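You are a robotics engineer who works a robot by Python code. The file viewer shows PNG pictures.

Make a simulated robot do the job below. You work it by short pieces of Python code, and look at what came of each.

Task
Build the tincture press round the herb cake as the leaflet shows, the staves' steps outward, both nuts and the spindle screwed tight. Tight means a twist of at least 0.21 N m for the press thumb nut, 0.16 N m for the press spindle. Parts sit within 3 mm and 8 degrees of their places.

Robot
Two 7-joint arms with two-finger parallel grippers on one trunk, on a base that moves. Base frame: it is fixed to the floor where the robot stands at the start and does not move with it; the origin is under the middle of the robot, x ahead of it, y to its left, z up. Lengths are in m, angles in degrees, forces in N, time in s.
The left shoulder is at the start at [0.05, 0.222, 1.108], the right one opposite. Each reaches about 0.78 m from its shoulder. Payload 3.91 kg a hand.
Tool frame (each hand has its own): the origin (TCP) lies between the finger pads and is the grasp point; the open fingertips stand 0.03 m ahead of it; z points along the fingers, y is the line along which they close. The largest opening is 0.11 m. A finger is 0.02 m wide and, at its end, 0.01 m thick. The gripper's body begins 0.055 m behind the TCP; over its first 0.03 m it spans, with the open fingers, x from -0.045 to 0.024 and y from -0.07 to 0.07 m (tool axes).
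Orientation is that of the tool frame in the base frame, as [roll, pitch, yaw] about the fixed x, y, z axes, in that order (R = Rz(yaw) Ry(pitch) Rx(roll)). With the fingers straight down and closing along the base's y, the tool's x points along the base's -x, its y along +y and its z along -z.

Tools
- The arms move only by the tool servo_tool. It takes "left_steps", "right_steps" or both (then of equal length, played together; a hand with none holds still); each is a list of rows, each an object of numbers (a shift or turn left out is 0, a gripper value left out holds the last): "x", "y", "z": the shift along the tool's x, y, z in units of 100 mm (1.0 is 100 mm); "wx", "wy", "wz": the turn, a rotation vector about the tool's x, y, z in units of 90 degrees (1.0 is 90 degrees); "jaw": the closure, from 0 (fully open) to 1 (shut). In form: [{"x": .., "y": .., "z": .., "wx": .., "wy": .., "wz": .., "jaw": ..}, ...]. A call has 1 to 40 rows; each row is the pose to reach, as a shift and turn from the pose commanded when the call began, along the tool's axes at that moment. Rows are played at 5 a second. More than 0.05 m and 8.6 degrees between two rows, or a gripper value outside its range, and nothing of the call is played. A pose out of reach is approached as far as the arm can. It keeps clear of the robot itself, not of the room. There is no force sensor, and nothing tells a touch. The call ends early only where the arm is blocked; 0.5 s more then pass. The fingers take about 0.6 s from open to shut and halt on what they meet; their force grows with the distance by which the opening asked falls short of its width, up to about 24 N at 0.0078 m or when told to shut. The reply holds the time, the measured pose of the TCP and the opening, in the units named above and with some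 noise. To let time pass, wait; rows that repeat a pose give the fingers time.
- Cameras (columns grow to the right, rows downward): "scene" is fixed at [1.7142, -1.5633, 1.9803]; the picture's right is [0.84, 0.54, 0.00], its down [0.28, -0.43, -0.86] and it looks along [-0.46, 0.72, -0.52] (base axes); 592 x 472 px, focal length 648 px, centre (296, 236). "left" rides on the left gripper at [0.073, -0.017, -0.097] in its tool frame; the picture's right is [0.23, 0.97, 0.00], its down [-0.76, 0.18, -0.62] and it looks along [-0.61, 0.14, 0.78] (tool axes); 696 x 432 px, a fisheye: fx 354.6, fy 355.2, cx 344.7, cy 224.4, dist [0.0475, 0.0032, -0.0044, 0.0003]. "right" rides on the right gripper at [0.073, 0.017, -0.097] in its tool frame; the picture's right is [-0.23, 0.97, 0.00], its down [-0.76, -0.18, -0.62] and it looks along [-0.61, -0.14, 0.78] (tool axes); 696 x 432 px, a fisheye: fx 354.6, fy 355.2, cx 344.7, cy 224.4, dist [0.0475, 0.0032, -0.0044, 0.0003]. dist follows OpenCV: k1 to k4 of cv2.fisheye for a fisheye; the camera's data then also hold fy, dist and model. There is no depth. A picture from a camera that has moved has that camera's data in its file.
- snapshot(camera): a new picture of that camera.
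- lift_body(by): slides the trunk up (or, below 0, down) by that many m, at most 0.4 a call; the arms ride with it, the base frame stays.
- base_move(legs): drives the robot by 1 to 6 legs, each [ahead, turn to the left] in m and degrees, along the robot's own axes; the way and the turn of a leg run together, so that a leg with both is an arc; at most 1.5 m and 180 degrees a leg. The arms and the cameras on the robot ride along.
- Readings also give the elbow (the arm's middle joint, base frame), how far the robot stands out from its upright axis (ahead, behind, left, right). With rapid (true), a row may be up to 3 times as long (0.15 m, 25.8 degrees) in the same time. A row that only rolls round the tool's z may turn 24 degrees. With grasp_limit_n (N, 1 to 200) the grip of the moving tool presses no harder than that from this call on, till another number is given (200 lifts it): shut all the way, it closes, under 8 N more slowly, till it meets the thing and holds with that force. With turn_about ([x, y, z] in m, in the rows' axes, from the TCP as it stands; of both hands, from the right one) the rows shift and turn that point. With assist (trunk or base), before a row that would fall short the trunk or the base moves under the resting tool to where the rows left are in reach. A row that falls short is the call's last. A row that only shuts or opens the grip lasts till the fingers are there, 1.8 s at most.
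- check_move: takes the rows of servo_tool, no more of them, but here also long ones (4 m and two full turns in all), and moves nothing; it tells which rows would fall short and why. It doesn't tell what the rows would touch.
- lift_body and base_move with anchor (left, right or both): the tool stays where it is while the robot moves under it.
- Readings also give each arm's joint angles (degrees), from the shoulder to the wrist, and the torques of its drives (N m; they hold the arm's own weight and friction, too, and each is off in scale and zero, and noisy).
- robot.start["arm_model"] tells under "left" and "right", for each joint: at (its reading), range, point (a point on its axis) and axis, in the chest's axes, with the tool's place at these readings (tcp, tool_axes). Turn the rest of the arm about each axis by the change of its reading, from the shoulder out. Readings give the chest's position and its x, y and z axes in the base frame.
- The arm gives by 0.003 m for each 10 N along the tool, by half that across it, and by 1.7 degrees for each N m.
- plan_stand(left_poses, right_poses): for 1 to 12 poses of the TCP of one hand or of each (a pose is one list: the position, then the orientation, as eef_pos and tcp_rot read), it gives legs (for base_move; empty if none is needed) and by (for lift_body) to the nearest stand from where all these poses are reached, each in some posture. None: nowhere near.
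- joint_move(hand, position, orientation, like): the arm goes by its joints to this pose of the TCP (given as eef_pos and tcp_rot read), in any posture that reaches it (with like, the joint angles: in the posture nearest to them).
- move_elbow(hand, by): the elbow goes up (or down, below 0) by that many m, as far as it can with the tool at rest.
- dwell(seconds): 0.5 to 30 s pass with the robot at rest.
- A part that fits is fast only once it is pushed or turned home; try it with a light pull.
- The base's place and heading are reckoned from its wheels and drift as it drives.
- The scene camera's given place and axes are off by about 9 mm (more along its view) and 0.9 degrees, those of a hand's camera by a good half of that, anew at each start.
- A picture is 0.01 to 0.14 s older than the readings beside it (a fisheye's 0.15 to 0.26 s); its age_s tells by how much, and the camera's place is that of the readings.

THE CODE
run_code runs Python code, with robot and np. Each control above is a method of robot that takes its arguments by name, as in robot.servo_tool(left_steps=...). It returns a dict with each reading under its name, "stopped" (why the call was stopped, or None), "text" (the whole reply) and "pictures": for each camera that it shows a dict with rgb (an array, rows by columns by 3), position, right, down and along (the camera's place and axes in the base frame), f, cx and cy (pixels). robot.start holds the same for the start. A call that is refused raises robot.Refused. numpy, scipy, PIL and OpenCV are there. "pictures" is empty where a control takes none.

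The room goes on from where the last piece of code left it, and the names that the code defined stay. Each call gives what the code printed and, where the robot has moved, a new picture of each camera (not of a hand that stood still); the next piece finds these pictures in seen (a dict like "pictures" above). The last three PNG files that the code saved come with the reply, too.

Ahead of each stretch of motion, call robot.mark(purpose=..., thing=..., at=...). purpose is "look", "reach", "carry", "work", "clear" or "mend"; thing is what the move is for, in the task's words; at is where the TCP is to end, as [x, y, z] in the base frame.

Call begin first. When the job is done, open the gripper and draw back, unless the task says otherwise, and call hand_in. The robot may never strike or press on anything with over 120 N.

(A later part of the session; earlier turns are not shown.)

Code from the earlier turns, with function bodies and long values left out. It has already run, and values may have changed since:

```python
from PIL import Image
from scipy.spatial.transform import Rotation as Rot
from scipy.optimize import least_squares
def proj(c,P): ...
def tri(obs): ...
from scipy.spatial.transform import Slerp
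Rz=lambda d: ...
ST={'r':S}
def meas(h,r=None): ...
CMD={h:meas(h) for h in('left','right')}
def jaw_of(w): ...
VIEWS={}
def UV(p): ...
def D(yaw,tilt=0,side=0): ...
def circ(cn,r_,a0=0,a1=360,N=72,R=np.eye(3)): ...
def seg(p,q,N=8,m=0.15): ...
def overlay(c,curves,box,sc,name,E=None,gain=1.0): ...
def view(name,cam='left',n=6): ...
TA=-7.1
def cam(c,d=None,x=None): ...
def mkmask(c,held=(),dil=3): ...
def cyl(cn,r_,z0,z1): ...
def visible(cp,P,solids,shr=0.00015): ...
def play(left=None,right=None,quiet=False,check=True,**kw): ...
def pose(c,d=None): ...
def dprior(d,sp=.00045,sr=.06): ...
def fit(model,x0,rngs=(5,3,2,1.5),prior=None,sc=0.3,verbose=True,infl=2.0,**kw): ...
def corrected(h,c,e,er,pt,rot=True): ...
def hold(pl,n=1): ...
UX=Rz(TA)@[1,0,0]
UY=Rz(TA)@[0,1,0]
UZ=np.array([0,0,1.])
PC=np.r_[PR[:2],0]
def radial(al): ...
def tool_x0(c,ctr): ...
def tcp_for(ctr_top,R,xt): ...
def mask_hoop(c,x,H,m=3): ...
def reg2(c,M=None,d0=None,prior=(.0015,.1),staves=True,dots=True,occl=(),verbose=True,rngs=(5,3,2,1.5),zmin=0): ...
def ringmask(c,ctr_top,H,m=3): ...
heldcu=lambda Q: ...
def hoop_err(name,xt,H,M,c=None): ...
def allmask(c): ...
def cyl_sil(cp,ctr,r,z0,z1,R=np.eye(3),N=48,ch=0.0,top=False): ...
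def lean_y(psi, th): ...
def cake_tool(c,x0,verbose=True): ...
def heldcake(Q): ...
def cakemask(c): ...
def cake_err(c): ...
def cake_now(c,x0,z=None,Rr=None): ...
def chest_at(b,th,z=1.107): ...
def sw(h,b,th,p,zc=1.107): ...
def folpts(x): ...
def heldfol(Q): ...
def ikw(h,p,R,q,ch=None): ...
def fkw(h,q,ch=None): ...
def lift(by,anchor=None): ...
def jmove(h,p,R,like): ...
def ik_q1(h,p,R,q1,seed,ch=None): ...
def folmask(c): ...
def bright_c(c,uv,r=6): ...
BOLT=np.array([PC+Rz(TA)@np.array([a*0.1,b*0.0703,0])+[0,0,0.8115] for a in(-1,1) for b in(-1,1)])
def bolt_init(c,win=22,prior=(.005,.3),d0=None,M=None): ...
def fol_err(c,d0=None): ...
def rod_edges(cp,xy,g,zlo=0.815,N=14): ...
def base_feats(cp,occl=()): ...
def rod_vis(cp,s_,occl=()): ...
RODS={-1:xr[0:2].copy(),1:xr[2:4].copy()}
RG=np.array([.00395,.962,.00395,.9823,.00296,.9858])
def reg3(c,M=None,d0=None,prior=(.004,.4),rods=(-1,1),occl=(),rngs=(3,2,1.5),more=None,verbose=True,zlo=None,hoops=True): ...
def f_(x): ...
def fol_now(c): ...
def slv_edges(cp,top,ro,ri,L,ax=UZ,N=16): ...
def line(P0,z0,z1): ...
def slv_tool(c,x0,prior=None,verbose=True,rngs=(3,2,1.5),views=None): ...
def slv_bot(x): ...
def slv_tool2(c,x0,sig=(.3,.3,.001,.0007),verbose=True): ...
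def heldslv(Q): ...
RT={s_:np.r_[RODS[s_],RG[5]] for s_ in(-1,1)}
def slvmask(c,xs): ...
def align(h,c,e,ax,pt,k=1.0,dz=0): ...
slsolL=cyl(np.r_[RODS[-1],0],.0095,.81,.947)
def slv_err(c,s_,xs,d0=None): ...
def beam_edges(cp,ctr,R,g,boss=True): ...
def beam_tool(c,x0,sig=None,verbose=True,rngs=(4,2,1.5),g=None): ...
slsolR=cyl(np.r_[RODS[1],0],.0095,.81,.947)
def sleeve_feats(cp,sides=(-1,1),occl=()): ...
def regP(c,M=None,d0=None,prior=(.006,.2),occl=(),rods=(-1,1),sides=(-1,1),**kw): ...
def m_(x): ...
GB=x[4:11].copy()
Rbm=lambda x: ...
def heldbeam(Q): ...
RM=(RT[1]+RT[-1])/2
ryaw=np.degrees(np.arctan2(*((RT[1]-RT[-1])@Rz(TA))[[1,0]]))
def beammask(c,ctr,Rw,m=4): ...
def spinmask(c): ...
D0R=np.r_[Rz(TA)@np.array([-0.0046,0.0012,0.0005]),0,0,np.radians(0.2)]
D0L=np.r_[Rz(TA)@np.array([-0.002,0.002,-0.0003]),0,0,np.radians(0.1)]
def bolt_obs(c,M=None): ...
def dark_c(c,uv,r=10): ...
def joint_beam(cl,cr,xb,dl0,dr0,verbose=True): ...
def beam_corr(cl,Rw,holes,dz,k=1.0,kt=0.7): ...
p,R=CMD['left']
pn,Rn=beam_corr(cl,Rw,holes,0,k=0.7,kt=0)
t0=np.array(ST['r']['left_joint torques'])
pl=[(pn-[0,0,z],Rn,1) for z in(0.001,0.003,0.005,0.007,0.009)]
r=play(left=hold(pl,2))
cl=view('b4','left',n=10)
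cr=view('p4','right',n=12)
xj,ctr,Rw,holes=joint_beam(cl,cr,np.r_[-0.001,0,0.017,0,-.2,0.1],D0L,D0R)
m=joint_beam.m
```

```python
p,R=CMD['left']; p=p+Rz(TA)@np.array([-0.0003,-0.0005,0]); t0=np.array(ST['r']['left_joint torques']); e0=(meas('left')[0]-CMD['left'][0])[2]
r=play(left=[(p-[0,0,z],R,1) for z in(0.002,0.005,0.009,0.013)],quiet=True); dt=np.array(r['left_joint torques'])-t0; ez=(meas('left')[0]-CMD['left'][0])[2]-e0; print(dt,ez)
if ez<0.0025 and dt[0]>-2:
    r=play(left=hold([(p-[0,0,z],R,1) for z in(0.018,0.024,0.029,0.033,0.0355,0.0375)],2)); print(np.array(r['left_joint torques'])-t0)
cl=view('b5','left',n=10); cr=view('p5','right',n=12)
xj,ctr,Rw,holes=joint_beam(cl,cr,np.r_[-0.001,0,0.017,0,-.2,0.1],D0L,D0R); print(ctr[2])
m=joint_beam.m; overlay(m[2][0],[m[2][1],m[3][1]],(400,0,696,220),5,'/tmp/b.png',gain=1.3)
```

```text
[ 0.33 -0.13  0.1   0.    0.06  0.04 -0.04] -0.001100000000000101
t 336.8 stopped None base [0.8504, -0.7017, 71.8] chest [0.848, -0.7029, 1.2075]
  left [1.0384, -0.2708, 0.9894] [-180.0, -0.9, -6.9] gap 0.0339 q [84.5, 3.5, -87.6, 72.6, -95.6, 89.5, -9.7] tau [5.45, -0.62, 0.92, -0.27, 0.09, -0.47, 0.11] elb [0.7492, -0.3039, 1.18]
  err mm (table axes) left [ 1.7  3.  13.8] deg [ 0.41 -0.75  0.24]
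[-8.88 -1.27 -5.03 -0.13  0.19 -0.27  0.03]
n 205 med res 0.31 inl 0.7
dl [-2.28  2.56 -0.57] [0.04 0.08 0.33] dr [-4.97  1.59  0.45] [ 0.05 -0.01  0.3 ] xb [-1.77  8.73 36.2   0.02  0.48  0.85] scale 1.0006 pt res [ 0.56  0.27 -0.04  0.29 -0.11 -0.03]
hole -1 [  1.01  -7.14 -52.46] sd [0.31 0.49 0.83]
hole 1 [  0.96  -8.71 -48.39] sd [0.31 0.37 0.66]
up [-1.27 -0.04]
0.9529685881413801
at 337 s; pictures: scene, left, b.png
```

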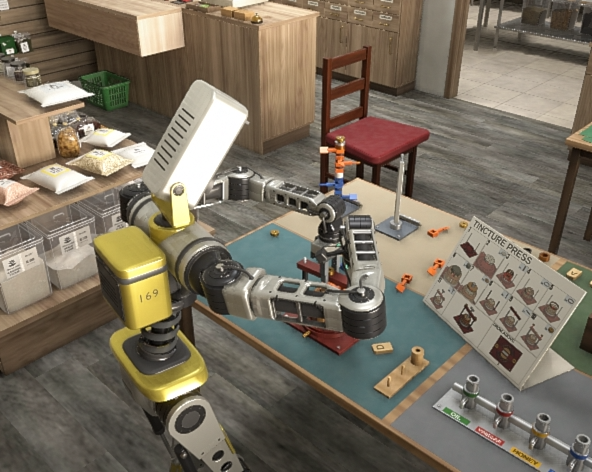

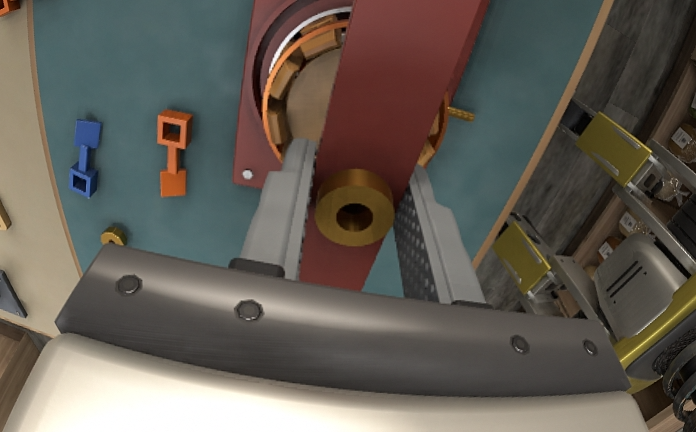

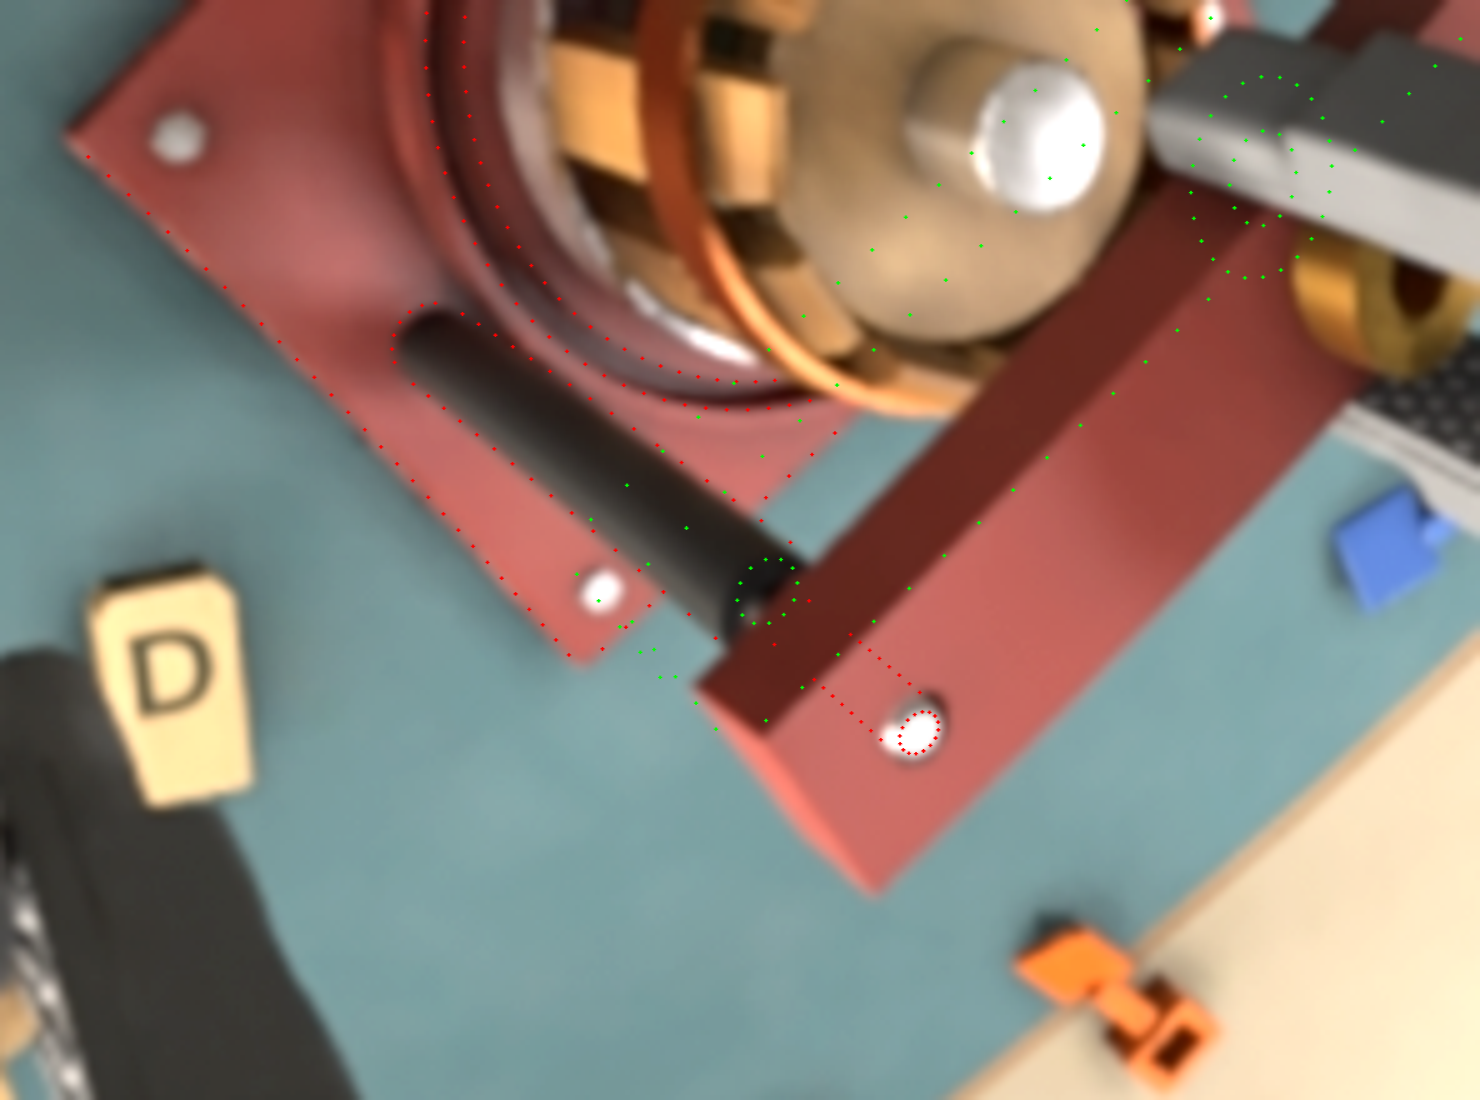

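```python
x=beam_tool(cl,np.r_[-0.001,0,0.011,0,3,0.],sig=[1,1,1,1,6,2],rngs=(8,5,3,1.5),g=GB)
overlay(beam_tool.ct,[beam_tool.P],(200,0,520,310),3.5,'/tmp/a.png',gain=1.3)
cl['d']=np.r_[xj[:6]]; cr['d']=xj[6:12].copy()
p,R=pose(cl); ctr=p+R@x[:3]; Rw=R@Rbm(x)@np.diag([1,-1,-1.])
for s_ in(-1,1):
    h_=ctr+Rw[:,0]*np.sign(Rw[:,0]@UX)*s_*0.09173; print(s_,'top of hole rel tip',np.round((h_-RT[s_])@Rz(TA)*1000,1))
print('up',np.round(np.degrees(Rw[:,2]@Rz(TA))[:2],2))
P,T,K=beam_edges(cam(cr)['position'],ctr,Rw,GB); overlay(cam(cr),[P[K]],(400,0,696,220),5,'/tmp/b.png',gain=1.3)
s=view('sc','scene',n=10); Image.fromarray(np.clip(s['f32'],0,255).astype(np.uint8)).crop((280,230,380,330)).resize((1000,1000),Image.BICUBIC).save('/tmp/c.png')
```

```text
n 44 med res 0.144 inl 0.95
beam [-1.24 -0.14 11.29  0.14  3.43 -0.12] sd [0.31 0.12 0.4  0.46 0.36 0.13]
-1 top of hole rel tip [  1.    0.2 -14.7]
1 top of hole rel tip [ 0.5  1.7 -1.2]
up [-4.22 -0.17]
at 337 s; pictures: a.png, b.png, c.png
```

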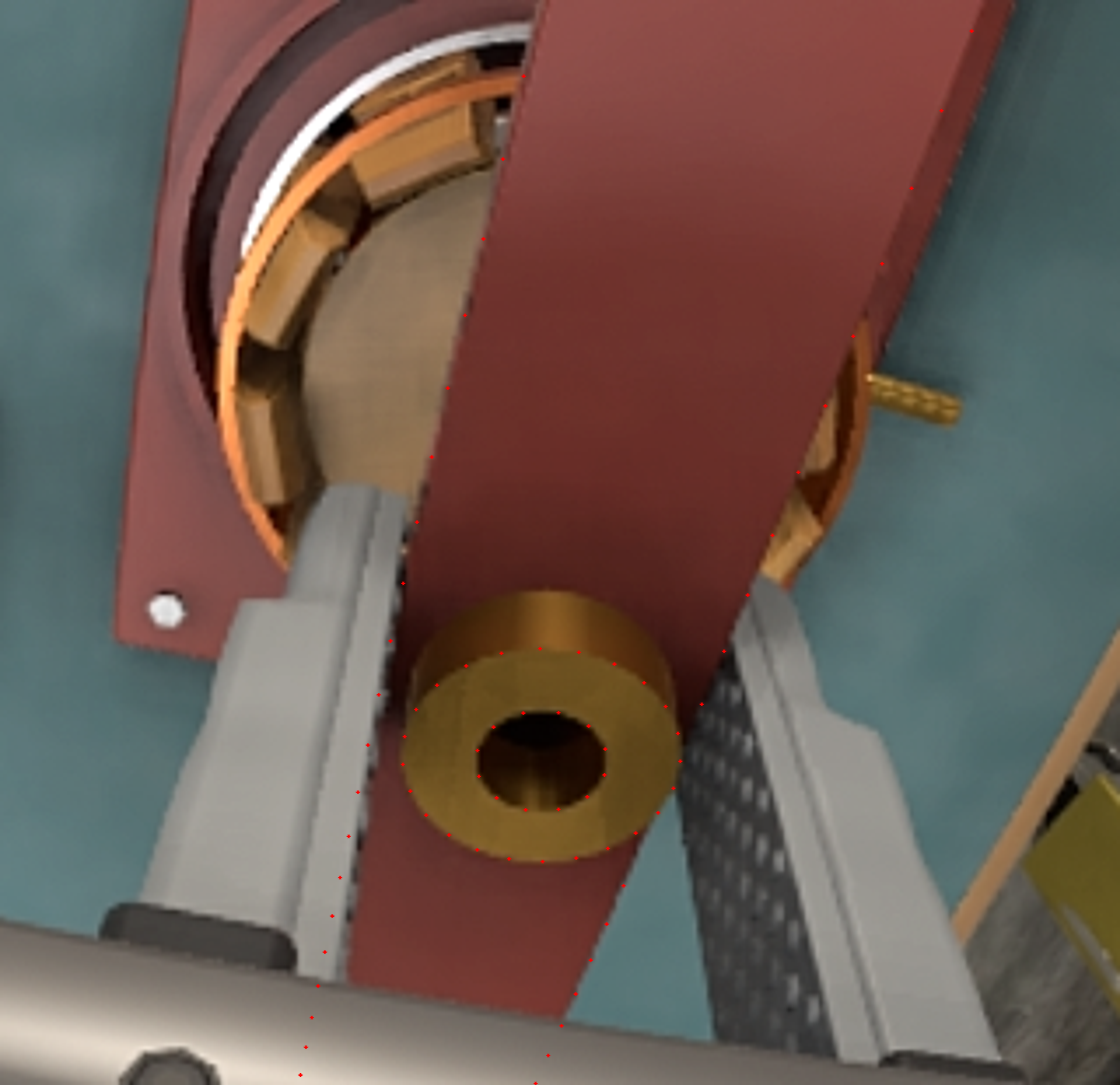

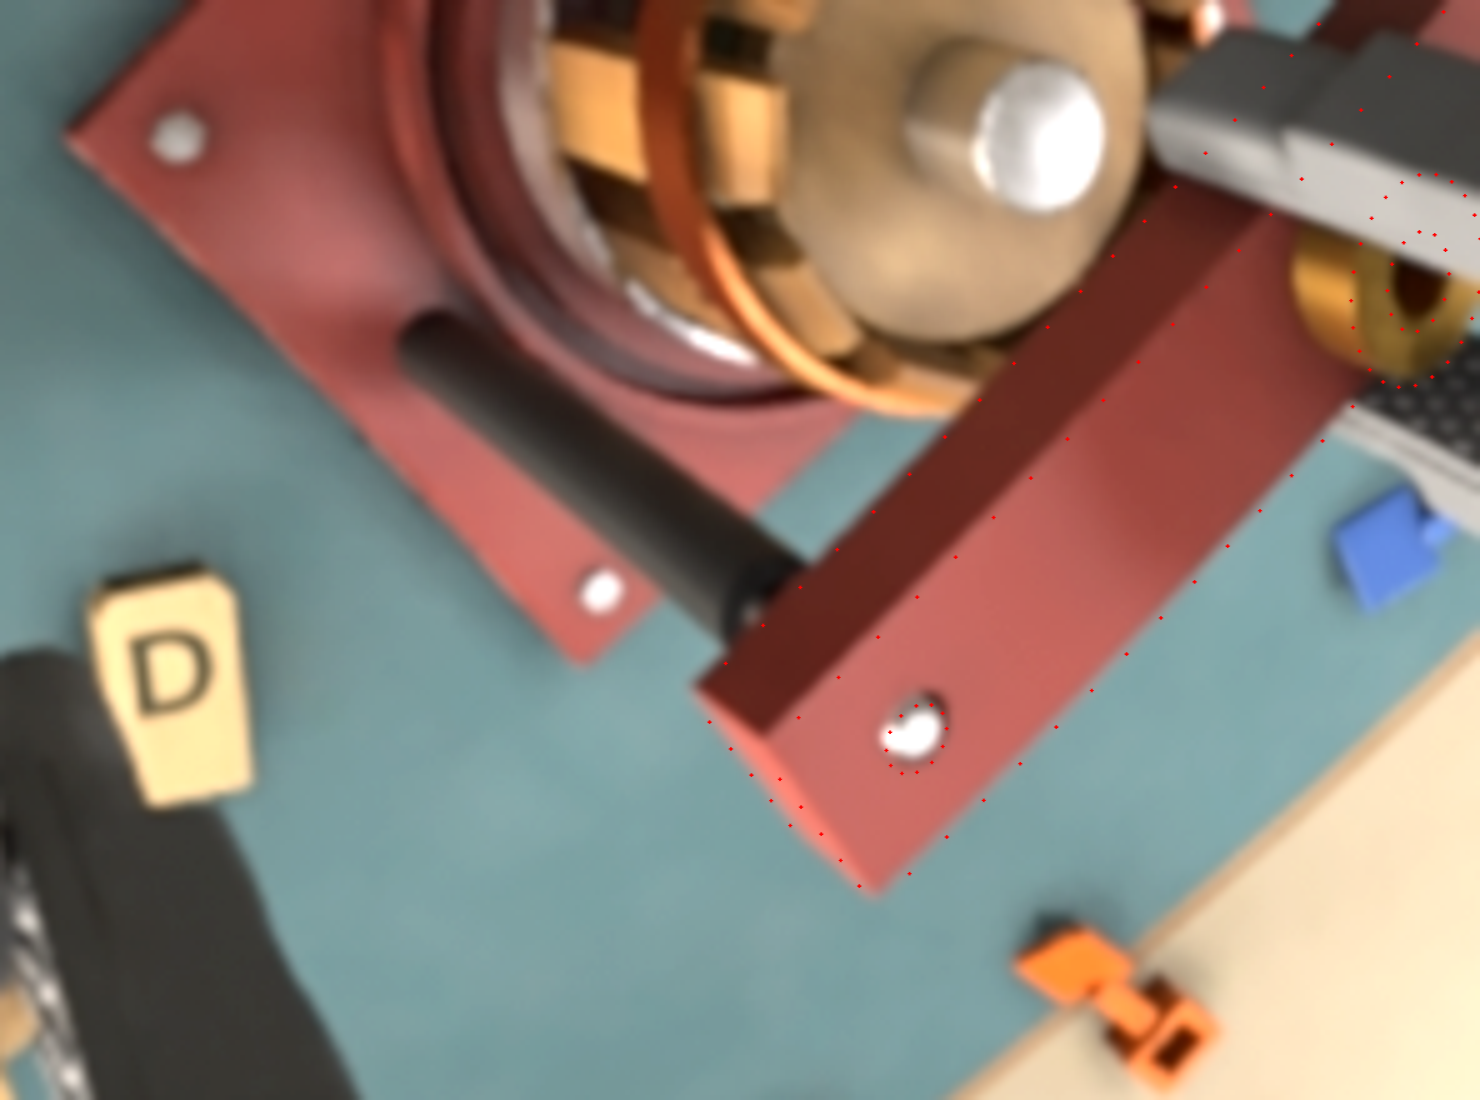

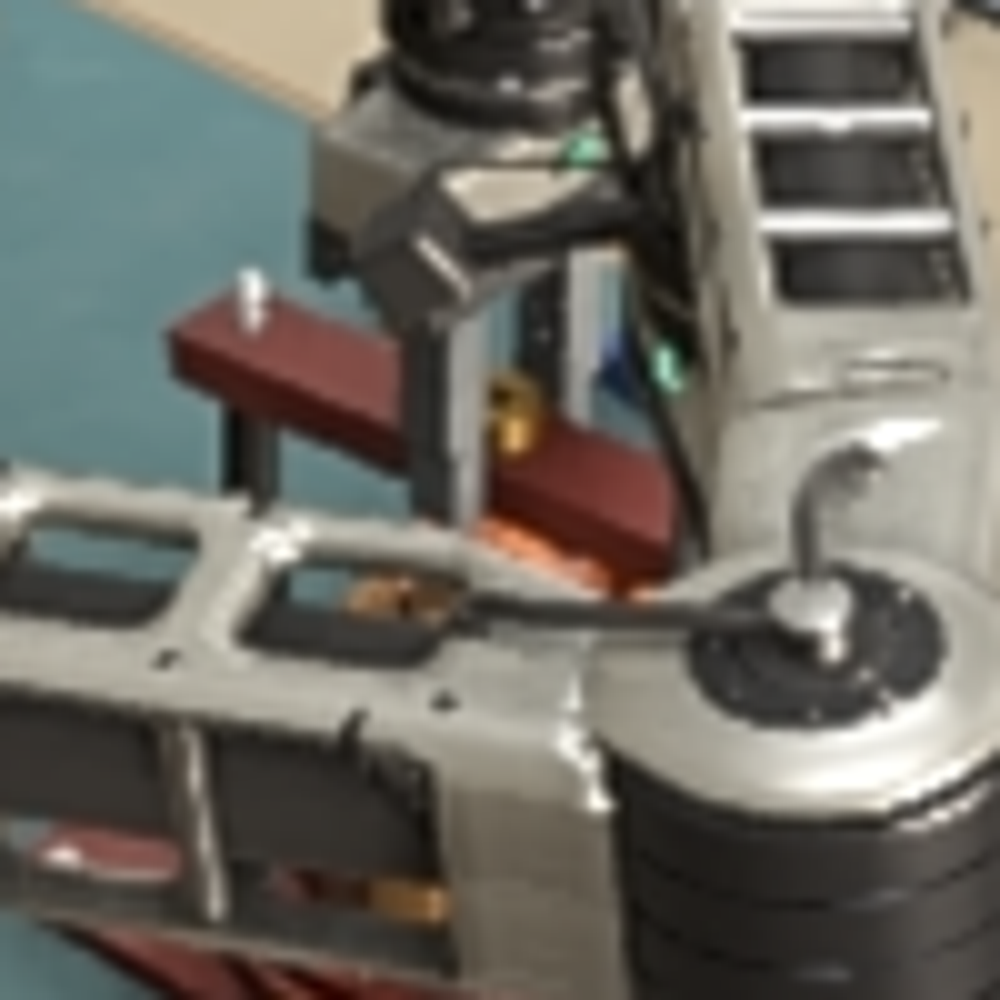

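```python
v4=VIEWS['b4']; p4,R4=pose(v4); off=p4-v4['cmd'][0]; dRo=R4@v4['cmd'][1].T
def beam_cmd(xb,zbot,du=0,dv=0,dyaw=0,tilt=0):
    Rt=Rot.from_rotvec(UY*np.radians(tilt)).as_matrix()@D(180+ryaw+dyaw)@Rbm(xb).T; pt=np.r_[RM[:2],zbot+0.0176]+UX*du+UY*dv-Rt@xb[:3]; return pt-off,dRo.T@Rt
xbe=x.copy(); xbe[4]-=0.5; xbe[2]+=0.0003; xbe[3]=0.3; xbe[5]=0.05
pn,Rn=beam_cmd(xbe,0.9685); p,R=CMD['left']; print((pn-p)@Rz(TA)*1000,Rot.from_matrix(Rn@R.T).as_rotvec(degrees=True)@Rz(TA))
robot.mark(purpose='mend',thing='beam',at=[float(v) for v in pn])
sl=Slerp([0,1],Rot.from_matrix([R,Rn])); p1=p+[0,0,0.0105]
pl=[(p+[0,0,.005],R,1),(p1,R,1)]+[(p1+(pn-p1)*t,sl(t).as_matrix(),1) for t in(.25,.5,.75,1)]
r=play(left=hold(pl,2)); print(np.array(r['left_joint torques'])-t0); cl=view('b6','left',n=10); cr=view('p6','right',n=12)
x=beam_tool(cl,xbe,sig=[1,1,1,1,3,2],rngs=(5,3,1.5),g=GB)
Image.fromarray(np.clip(cr['f32']*1.3,0,255).astype(np.uint8)).crop((400,0,696,220)).resize((1480,1100),Image.BICUBIC).save('/tmp/b.png')
cl['d']=D0L+np.r_[Rz(TA)@np.array([-.0004,.0003,0]),0,0,0]; regP(cl,beammask(cl,RM,Rz(TA),10),rods=(),sides=(),prior=(.003,.15))
p,R=pose(cl); ctr=p+R@x[:3]; Rw=R@Rbm(x)@np.diag([1,-1,-1.])
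for s_ in(-1,1):
    h_=ctr+Rw[:,0]*np.sign(Rw[:,0]@UX)*s_*0.09173; print(s_,'top of hole rel tip',np.round((h_-RT[s_])@Rz(TA)*1000,1))
print('up',np.round(np.degrees(Rw[:,2]@Rz(TA))[:2],2))
```

```text
[ 0.9216 -0.4012 19.2873] [-0.0245  3.4828 -0.2631]
t 338.5 stopped None base [0.8503, -0.7018, 71.8] chest [0.8488, -0.701, 1.2069]
  left [1.0373, -0.2718, 0.9976] [179.7, 2.7, -7.2] gap 0.0338 q [86.1, 1.2, -88.2, 70.2, -94.5, 93.0, -10.1] tau [14.23, 1.09, 5.37, -0.32, 0.05, 0.4, 0.09] elb [0.7605, -0.3074, 1.1883]
  err mm (table axes) left [-0.2  2.3  2.7] deg [ 0.17 -0.63  0.19]
[-0.1   0.44 -0.58 -0.18  0.15  0.6   0.01]
n 45 med res 0.207 inl 0.91
beam [-0.86 -0.36 10.71  0.35  6.6  -0.45] sd [0.31 0.11 0.4  0.49 0.34 0.13]
n 44 med res 0.216 inl 0.8
reg d mm [-1.96  2.1  -0.27] [ 0.02 -0.    0.01] sd [0.72 0.61 1.4 ] [0.15 0.15 0.13]
-1 top of hole rel tip [ 1.2 -0.5 -5.2]
1 top of hole rel tip [0.8 0.  7.1]
up [-3.84 -0.07]
at 339 s; pictures: scene, left, b.png
```

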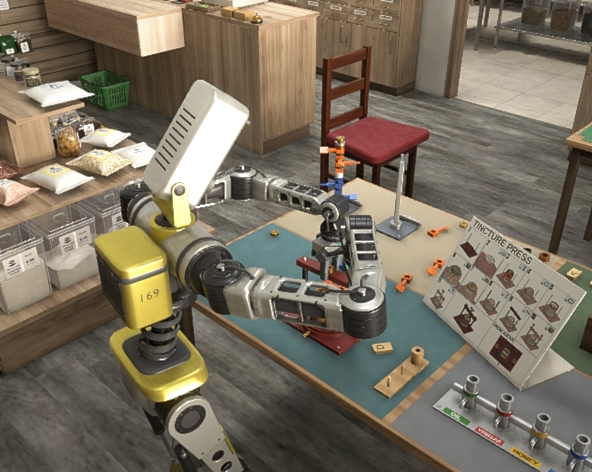

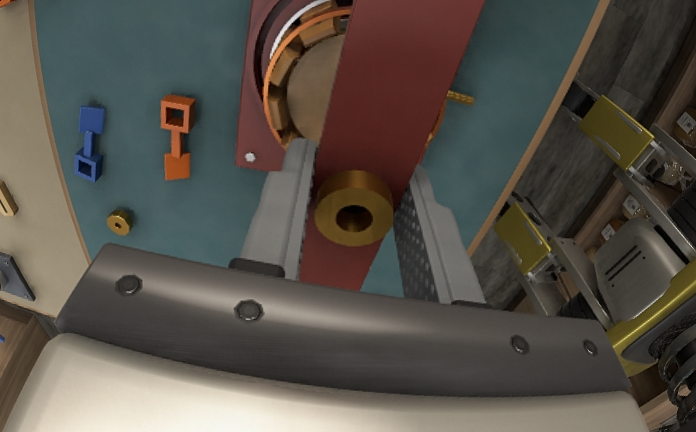

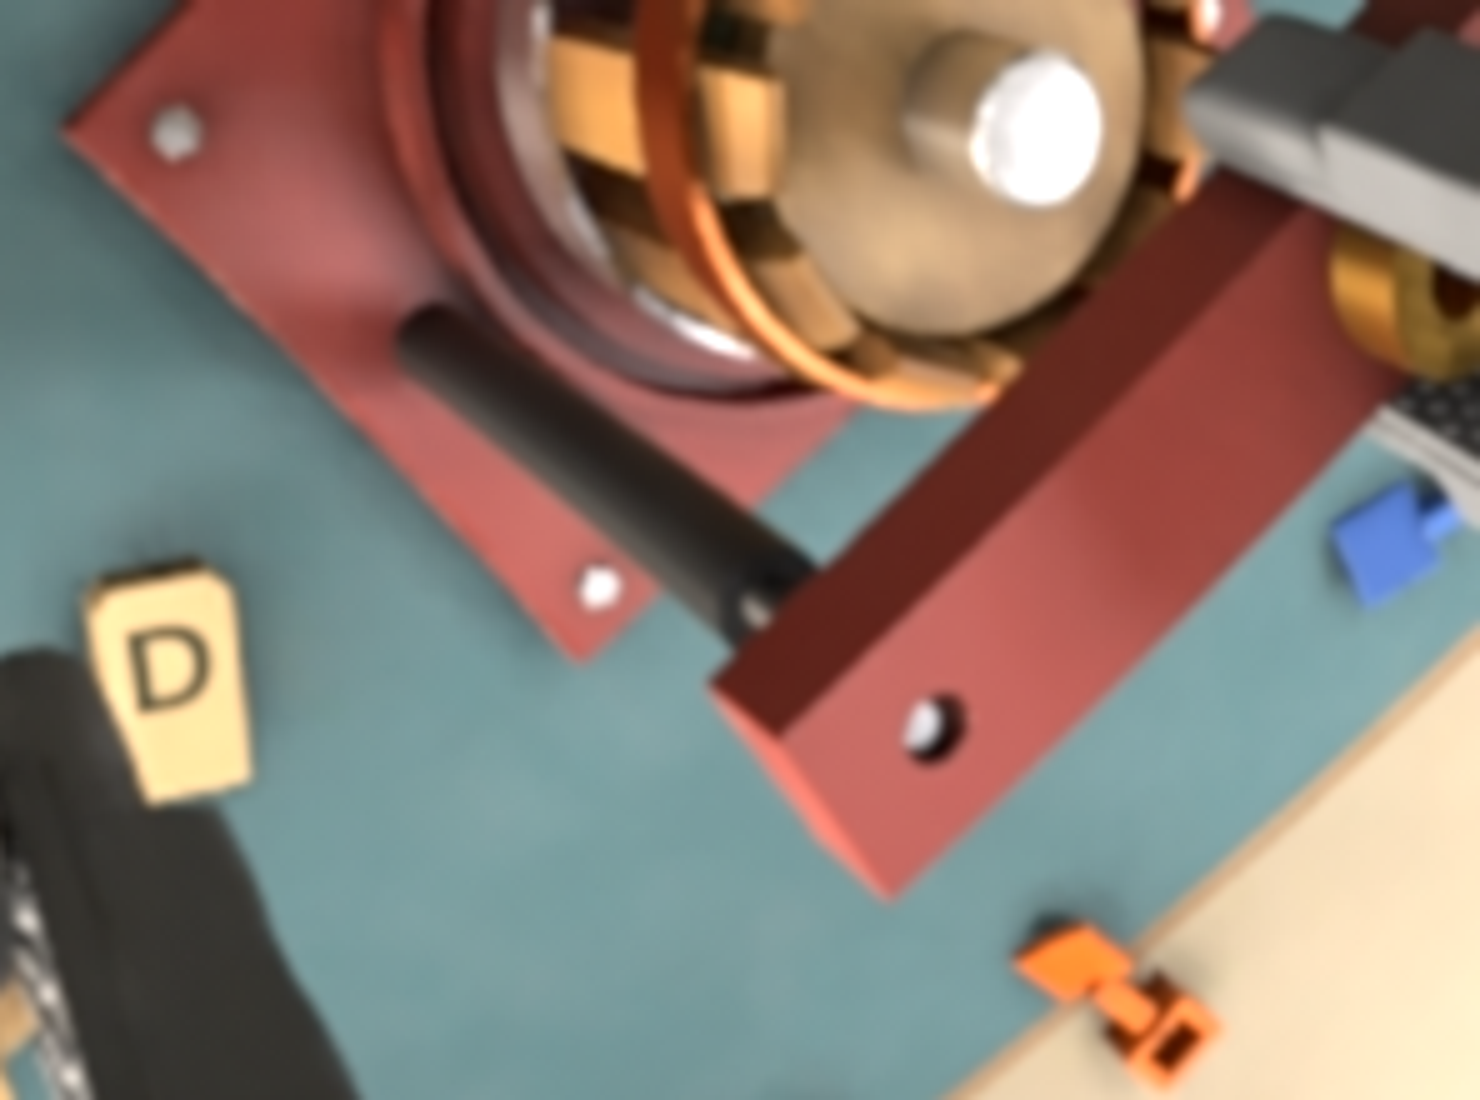

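```python
def jb2(cl,cr,xb0,ho_px,dl=None,dr=None,verbose=True,usehole=True):
    cl['d']=(D0L if dl is None else dl).copy(); cr['d']=(D0R if dr is None else dr).copy(); p,R=pose(cl); ctr=p+R@xb0[:3]; Rw=R@Rbm(xb0)@np.diag([1,-1,-1.]); sets=[]; PT=[]
    for c,extra in((cl,None),(cr,spinmask(cr))):
        Mb=beammask(c,ctr,Rw,8); mkmask(c); mB=c['mask'].copy() if extra is None else c['mask']|extra; mP=mB|Mb|allmask(c); cp=cam(c)['position']
        P,T=base_feats(cp,[slsolL,slsolR])
        if c is cr: a_,b_=sleeve_feats(cp,(1,)); P,T=np.vstack([P,a_]),np.vstack([T,b_])
        sets.append((c,P,T,mP,mB)); PT.append(bolt_obs(c,mB|Mb))
    Ks=[beam_edges(cam(c)['position'],ctr,Rw,GB)[2] for c in(cl,cr)]; Ks[1][-60:-36]=False
    def bw(x): p,R=pose(cl,x[:6]); return p+R@x[12:15],R@Rbm(x[12:18])@np.diag([1,-1,-1.])
    def hole(x,s_,z=0): ctr,Rw=bw(x); return ctr+Rw[:,2]*z+Rw[:,0]*np.sign(Rw[:,0]@UX)*s_*0.09173
    def m_(x):
        out=[]; ctr,Rw=bw(x)
        for i,((c,P,T,mP,mB),k) in enumerate(zip(sets,Ks)):
            cv=cam(c,x[6*i:6*i+6]); a=dict(cv); a['mask']=mP; b_=dict(cv); b_['mask']=mB
            Pb,Tb,_=beam_edges(cv['position'],ctr,Rw,GB); out+=[(a,P,T),(b_,Pb[k],Tb[k])]
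        return out
    def pr(x,sh=1.0):
        e=list(dprior(x[:6]-D0L,.0012,.15))+list(dprior(x[6:12]-D0R,.0012,.2))+[(x[15]-.3)/.5,(x[17])/.5]
        for i,c in enumerate((cl,cr)):
            if len(PT[i][0]): e+=list(((proj(cam(c,x[6*i:6*i+6]),PT[i][0])-PT[i][1])/0.35).ravel())
        return e+list((proj(cam(cr,x[6:12]),hole(x,1)[None])[0]-ho_px)/sh)
    x1=least_squares(lambda x:np.r_[pr(x,.4),(x[12:15]-xb0[:3])/.0004],np.r_[cl['d'],cr['d'],xb0],x_scale=[1e-3]*15+[1]*3).x
    x=fit(m_,x1,rngs=(3,2,1.5),prior=pr,verbose=verbose); cl['d']=x[:6]; cr['d']=x[6:12]; ctr,Rw=bw(x); jb2.m=m_(x); holes={s_:hole(x,s_,-0.0176) for s_ in(-1,1)}
    print('dl',np.round(x[:3]@Rz(TA)*1e3,2),np.round(np.degrees(x[3:6])@Rz(TA),2),'dr',np.round(x[6:9]@Rz(TA)*1e3,2),'xb',np.round(x[12:18]*[1e3,1e3,1e3,1,1,1],2))
    for s_ in(-1,1): print('hole bottom',s_,np.round((holes[s_]-RT[s_])@Rz(TA)*1000,2),'z',round(holes[s_][2],4))
    print('up',np.round(np.degrees(Rw[:,2]@Rz(TA))[:2],2)); return x,ctr,Rw,holes
o5=jb2(VIEWS['b5'],VIEWS['p5'],np.r_[-.00124,-.00014,.0113,.14,3.4,0],np.array([400+915/5,727/5])-.4)
xj,ctr,Rw,holes=jb2(cl,cr,np.r_[-.0009,-.0003,.0107,.3,4,0],np.array([400+935/5,727/5])-.4)
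m=jb2.m; overlay(m[0][0],[m[1][1]],(280,0,520,300),4,'/tmp/a.png',gain=1.5); overlay(m[2][0],[m[2][1],m[3][1]],(400,0,696,220),5,'/tmp/b.png',gain=1.3)
```

```text
n 271 med res 0.249 inl 0.75
dl [-2.73  2.11 -0.17] [ 0.15 -0.07  0.28] dr [-4.96  2.26  0.28] xb [-1.72 -0.03 11.85  0.13  3.08  0.03]
hole bottom -1 [  1.33   0.05 -32.08] z 0.9537
hole bottom 1 [  0.88   0.9  -19.18] z 0.9666
up [-4.03 -0.26]
n 254 med res 0.245 inl 0.77
dl [-2.4   1.85 -0.43] [ 0.09 -0.12  0.28] dr [-4.02  2.43  0.74] xb [-2.08 -0.02 12.12  0.19  5.49  0.1 ]
hole bottom -1 [  0.29  -0.61 -22.72] z 0.9631
hole bottom 1 [  0.07  -1.03 -13.6 ] z 0.9722
up [-2.85  0.03]
at 339 s; pictures: a.png, b.png
```

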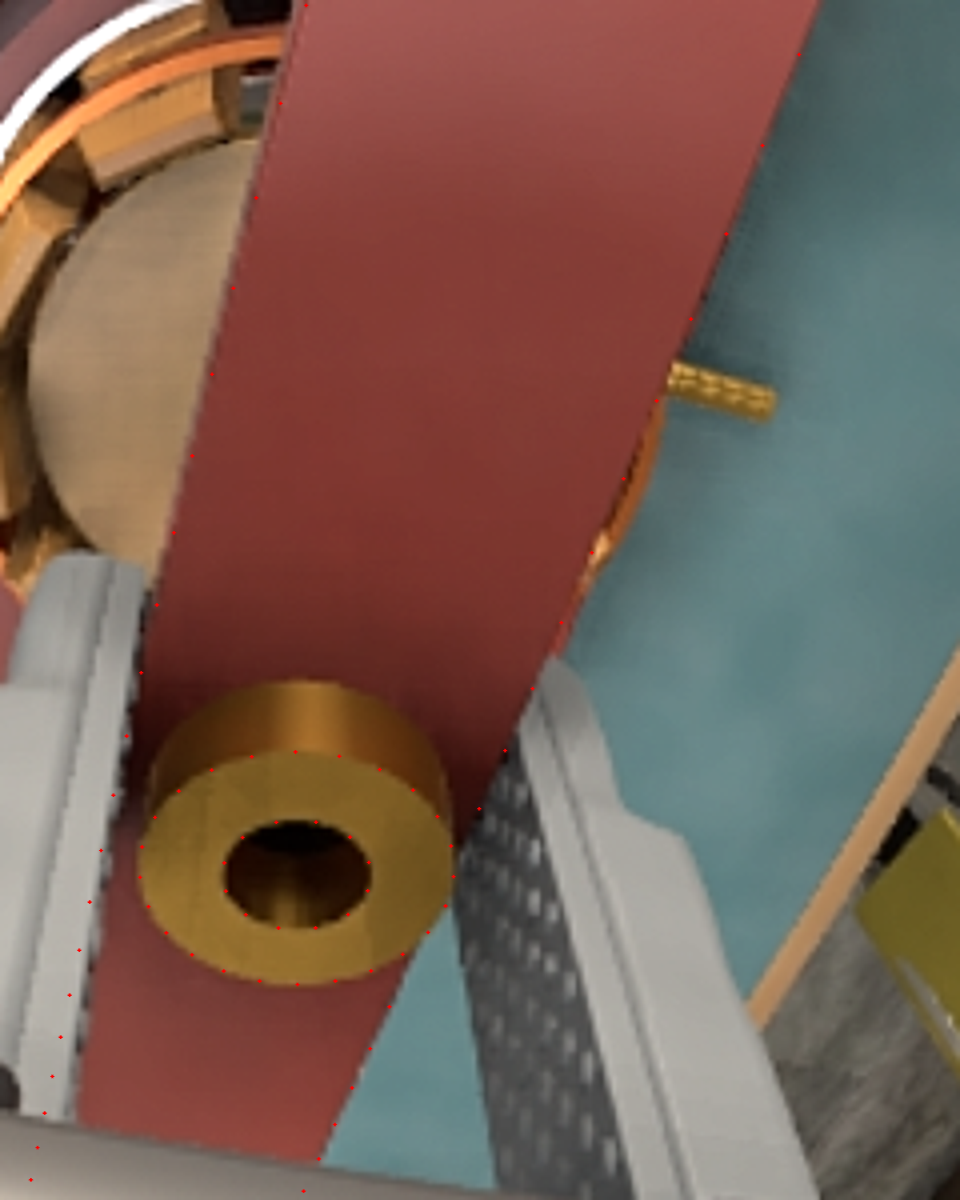

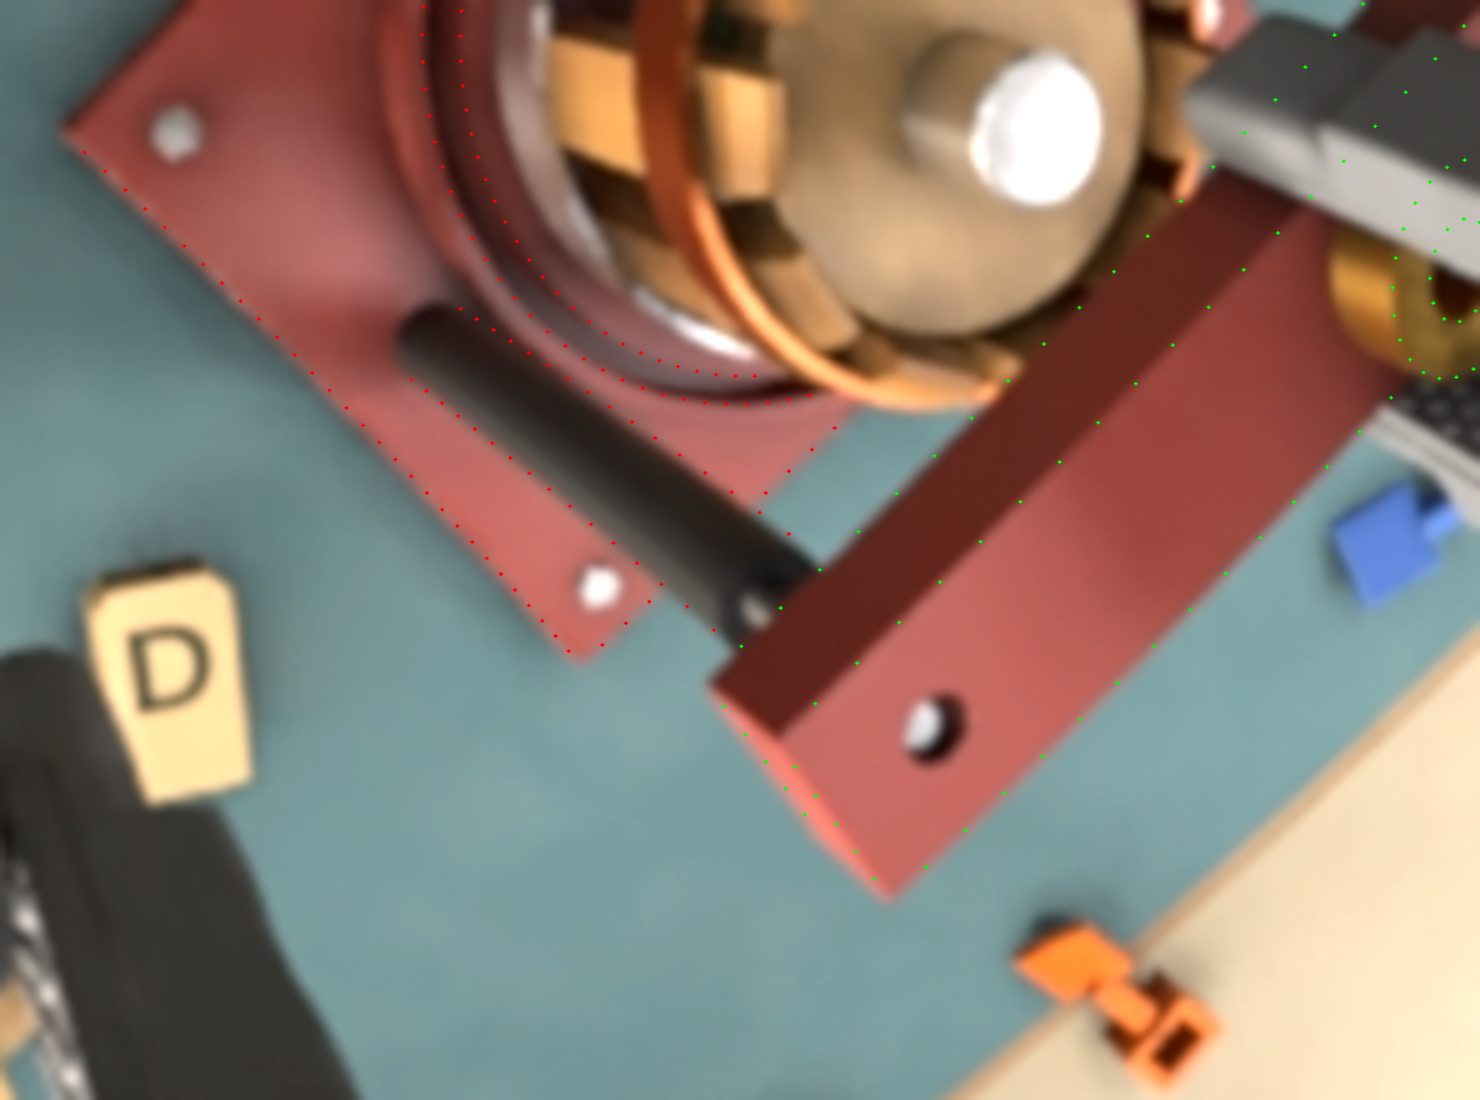

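```python
p,R=CMD['left']; pb=meas('left')[0]
r=play(left=[(p,R,jaw_of(0.044))]*3); print(np.array(r['left_joint torques'])-t0); cl=view('b7','left',n=10); cr=view('p7','right',n=12)
Image.fromarray(np.clip(cr['f32']*1.3,0,255).astype(np.uint8)).crop((400,0,696,220)).resize((1480,1100),Image.BICUBIC).save('/tmp/b.png')
```

```text
t 339.5 stopped None base [0.8504, -0.7018, 71.8] chest [0.8485, -0.7014, 1.2068]
  left [1.0369, -0.2717, 0.9976] [179.7, 2.7, -7.2] gap 0.0438 q [86.1, 1.2, -88.2, 70.0, -94.5, 93.1, -10.3] tau [13.16, -0.28, 5.03, -0.52, -0.06, -0.09, 0.05] elb [0.7605, -0.3074, 1.1883]
  err mm (table axes) left [-0.6  2.3  2.7] deg [ 0.17 -0.63  0.19]
[-1.17 -0.93 -0.92 -0.38  0.04  0.11 -0.03]
at 340 s; pictures: scene, left, b.png
```

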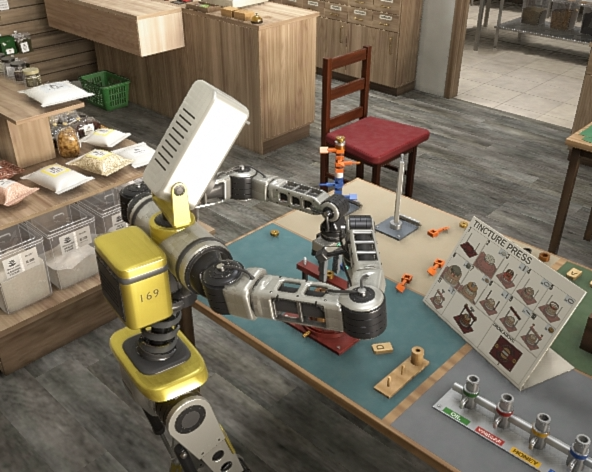

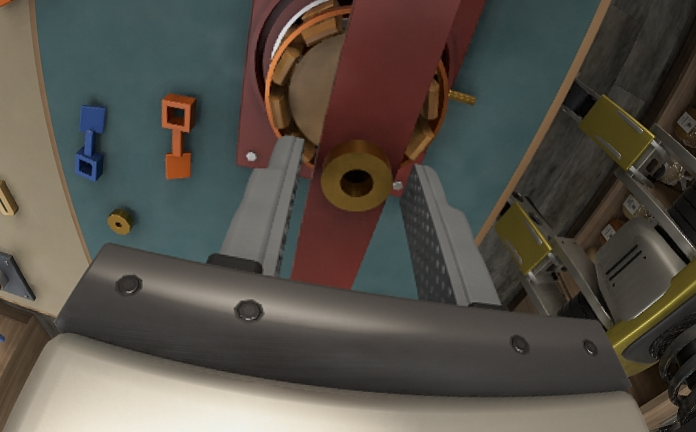

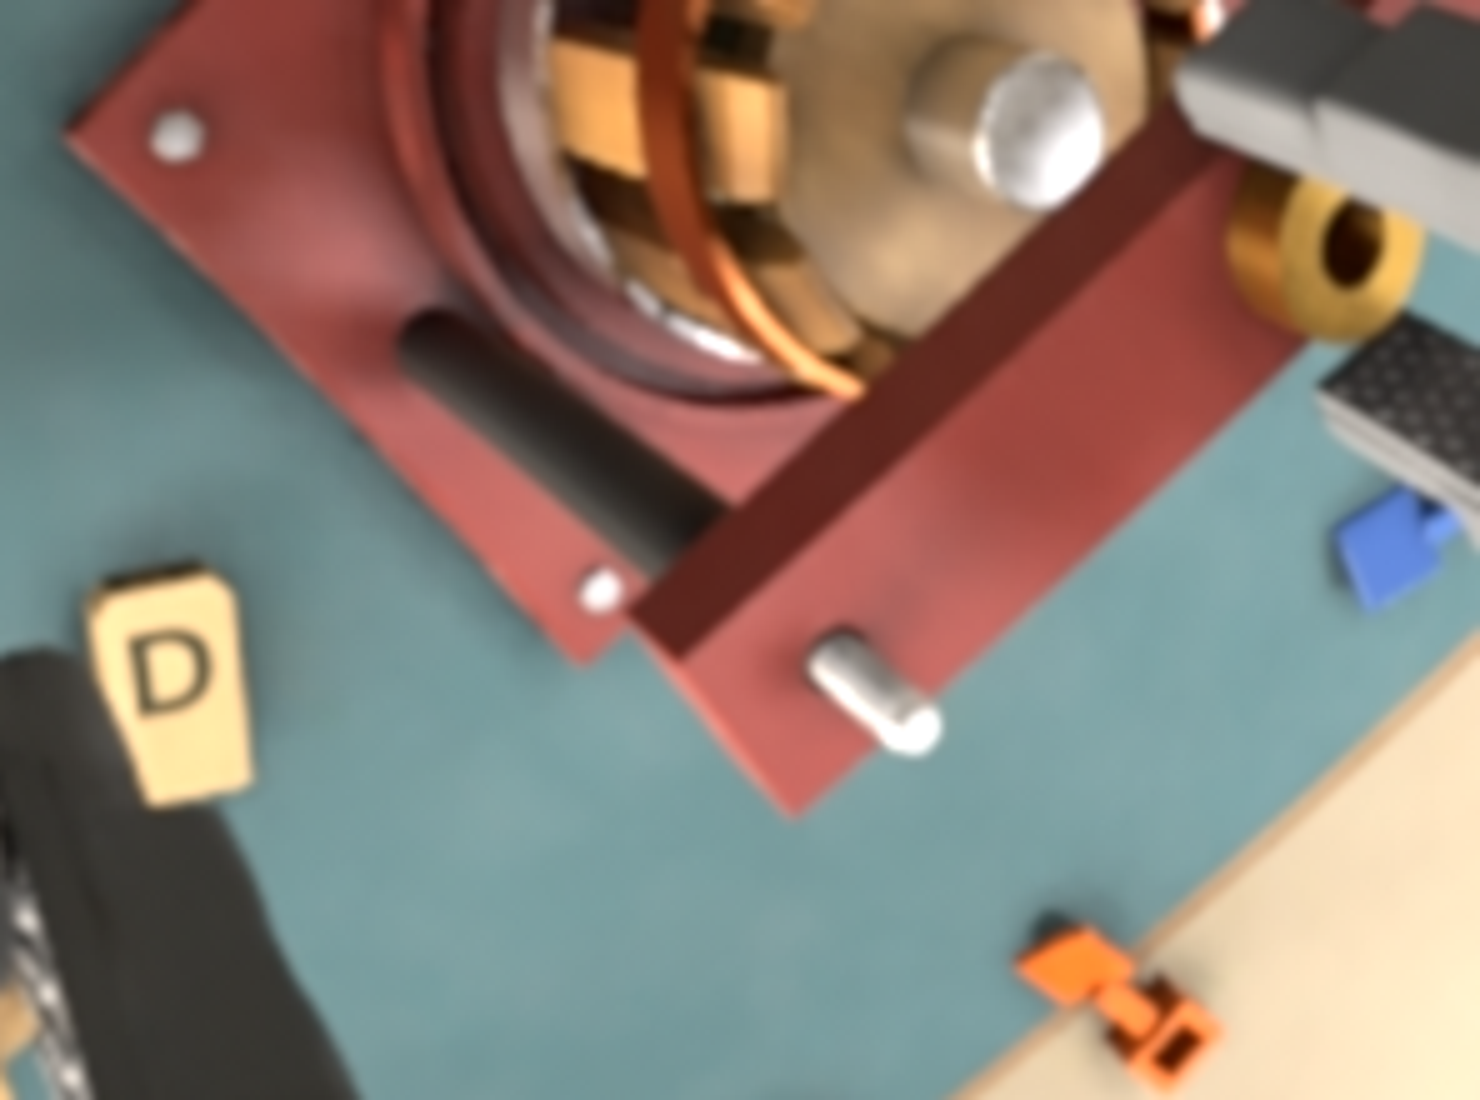

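```python
cl['d']=VIEWS['b6']['d'].copy(); p,R=pose(cl); Rw0=D(180+ryaw); xb0=np.r_[(np.r_[RM[:2],.9637]-p)@R,Rot.from_matrix(R.T@Rw0).as_rotvec(degrees=True)]; print(xb0)
xj,ctr,Rw,holes=jb2(cl,cr,xb0,proj(cam(cr,D0R),np.r_[RODS[1],.9637][None])[0]); print(ctr[2],(ctr-RM)@Rz(TA)*1000)
m=jb2.m; overlay(m[2][0],[m[2][1],m[3][1]],(400,0,696,220),4,'/tmp/b.png',gain=1.3)
BTOP=ctr.copy()
# nuts
def nut_edges(cp,top,r,h,rh,ph,R=np.eye(3),n=10):
    """top: centre of top face; r: corner radius; ph: phase deg"""
    c_=(cp-top)@R; a=np.radians(ph)+np.arange(n+1)*2*np.pi/n; V=np.c_[r*np.cos(a),r*np.sin(a),0*a]; Ps=[];Ts=[];K=[]
    for v0,v1 in zip(V,V[1:]):
        nr=(v0+v1)/np.linalg.norm(v0+v1); d=c_-(v0+v1)/2; f=nr@d/np.linalg.norm(d)
        for z,v in((0,True),(-h,f>0.15)): p,t=seg(v0+[0,0,z],v1+[0,0,z],3,0.22); Ps.append(p);Ts.append(t);K.append(np.full(3,v))
    p,t=circ([0,0,0],rh,N=14); Ps.append(p);Ts.append(t);K.append(np.ones(14,bool))
    return np.vstack(Ps)@R.T+top,np.vstack(Ts)@R.T,np.concatenate(K)
ob2=[('t2',(338,207)),('k7',(144,239)),('b2',(129,215)),('b7',(119,222)),('s1c',(404,215)),('s2c',(520,222))]
o=tri([(cam(VIEWS[n]),np.array(q,float)) for n,q in ob2]); N2=o[0]; print(UV(N2),np.round(o[1],1))
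ob1=[('c0',(545,306)),('s2c',(620,239)),('s1c',(535,236))]
o=tri([(cam(VIEWS[n]),np.array(q,float)) for n,q in ob1]); N1=o[0]; print(UV(N1),np.round(o[1],1))
ims=[]
for nm,q in (('k0',(35,175)),('t2',(338,207)),('c0',(543,298)),('b2',(130,213))):
    hw=38 if nm in('k0','c0') else 22; ims.append(np.array(Image.fromarray(np.clip(VIEWS[nm]['f32']*1.3,0,255).astype(np.uint8)).crop((q[0]-hw,q[1]-hw,q[0]+hw,q[1]+hw)).resize((400,400),Image.BICUBIC)))
Image.fromarray(np.hstack(ims)).save('/tmp/a.png')
```

```text
[-0.0004 -0.0002  0.0331  0.1669  2.643  -0.0328]
n 290 med res 0.287 inl 0.74
dl [-2.79  1.88 -0.42] [ 0.14 -0.    0.12] dr [-4.3   2.74 -0.1 ] xb [ 0.99  0.42 30.18  0.46  2.43  0.21]
hole bottom -1 [  0.94   0.21 -36.28] z 0.9495
hole bottom 1 [  0.94  -1.11 -37.35] z 0.9485
up [ 0.33 -0.34]
0.9665852805059305 [  1.041   -0.555  -19.2147]
[[0.3329 0.4276 0.8107]] [[-0.3 -1.5]
 [-0.4 -0.3]
 [ 0.5  0.4]
 [ 0.5  1. ]
 [-0.2 -0.2]
 [ 0.1  0.4]]
[[0.1859 0.3823 0.899 ]] [[-49.3 -32. ]
 [  8.    3.5]
 [-10.3   1.3]]
at 340 s; pictures: b.png, a.png
```

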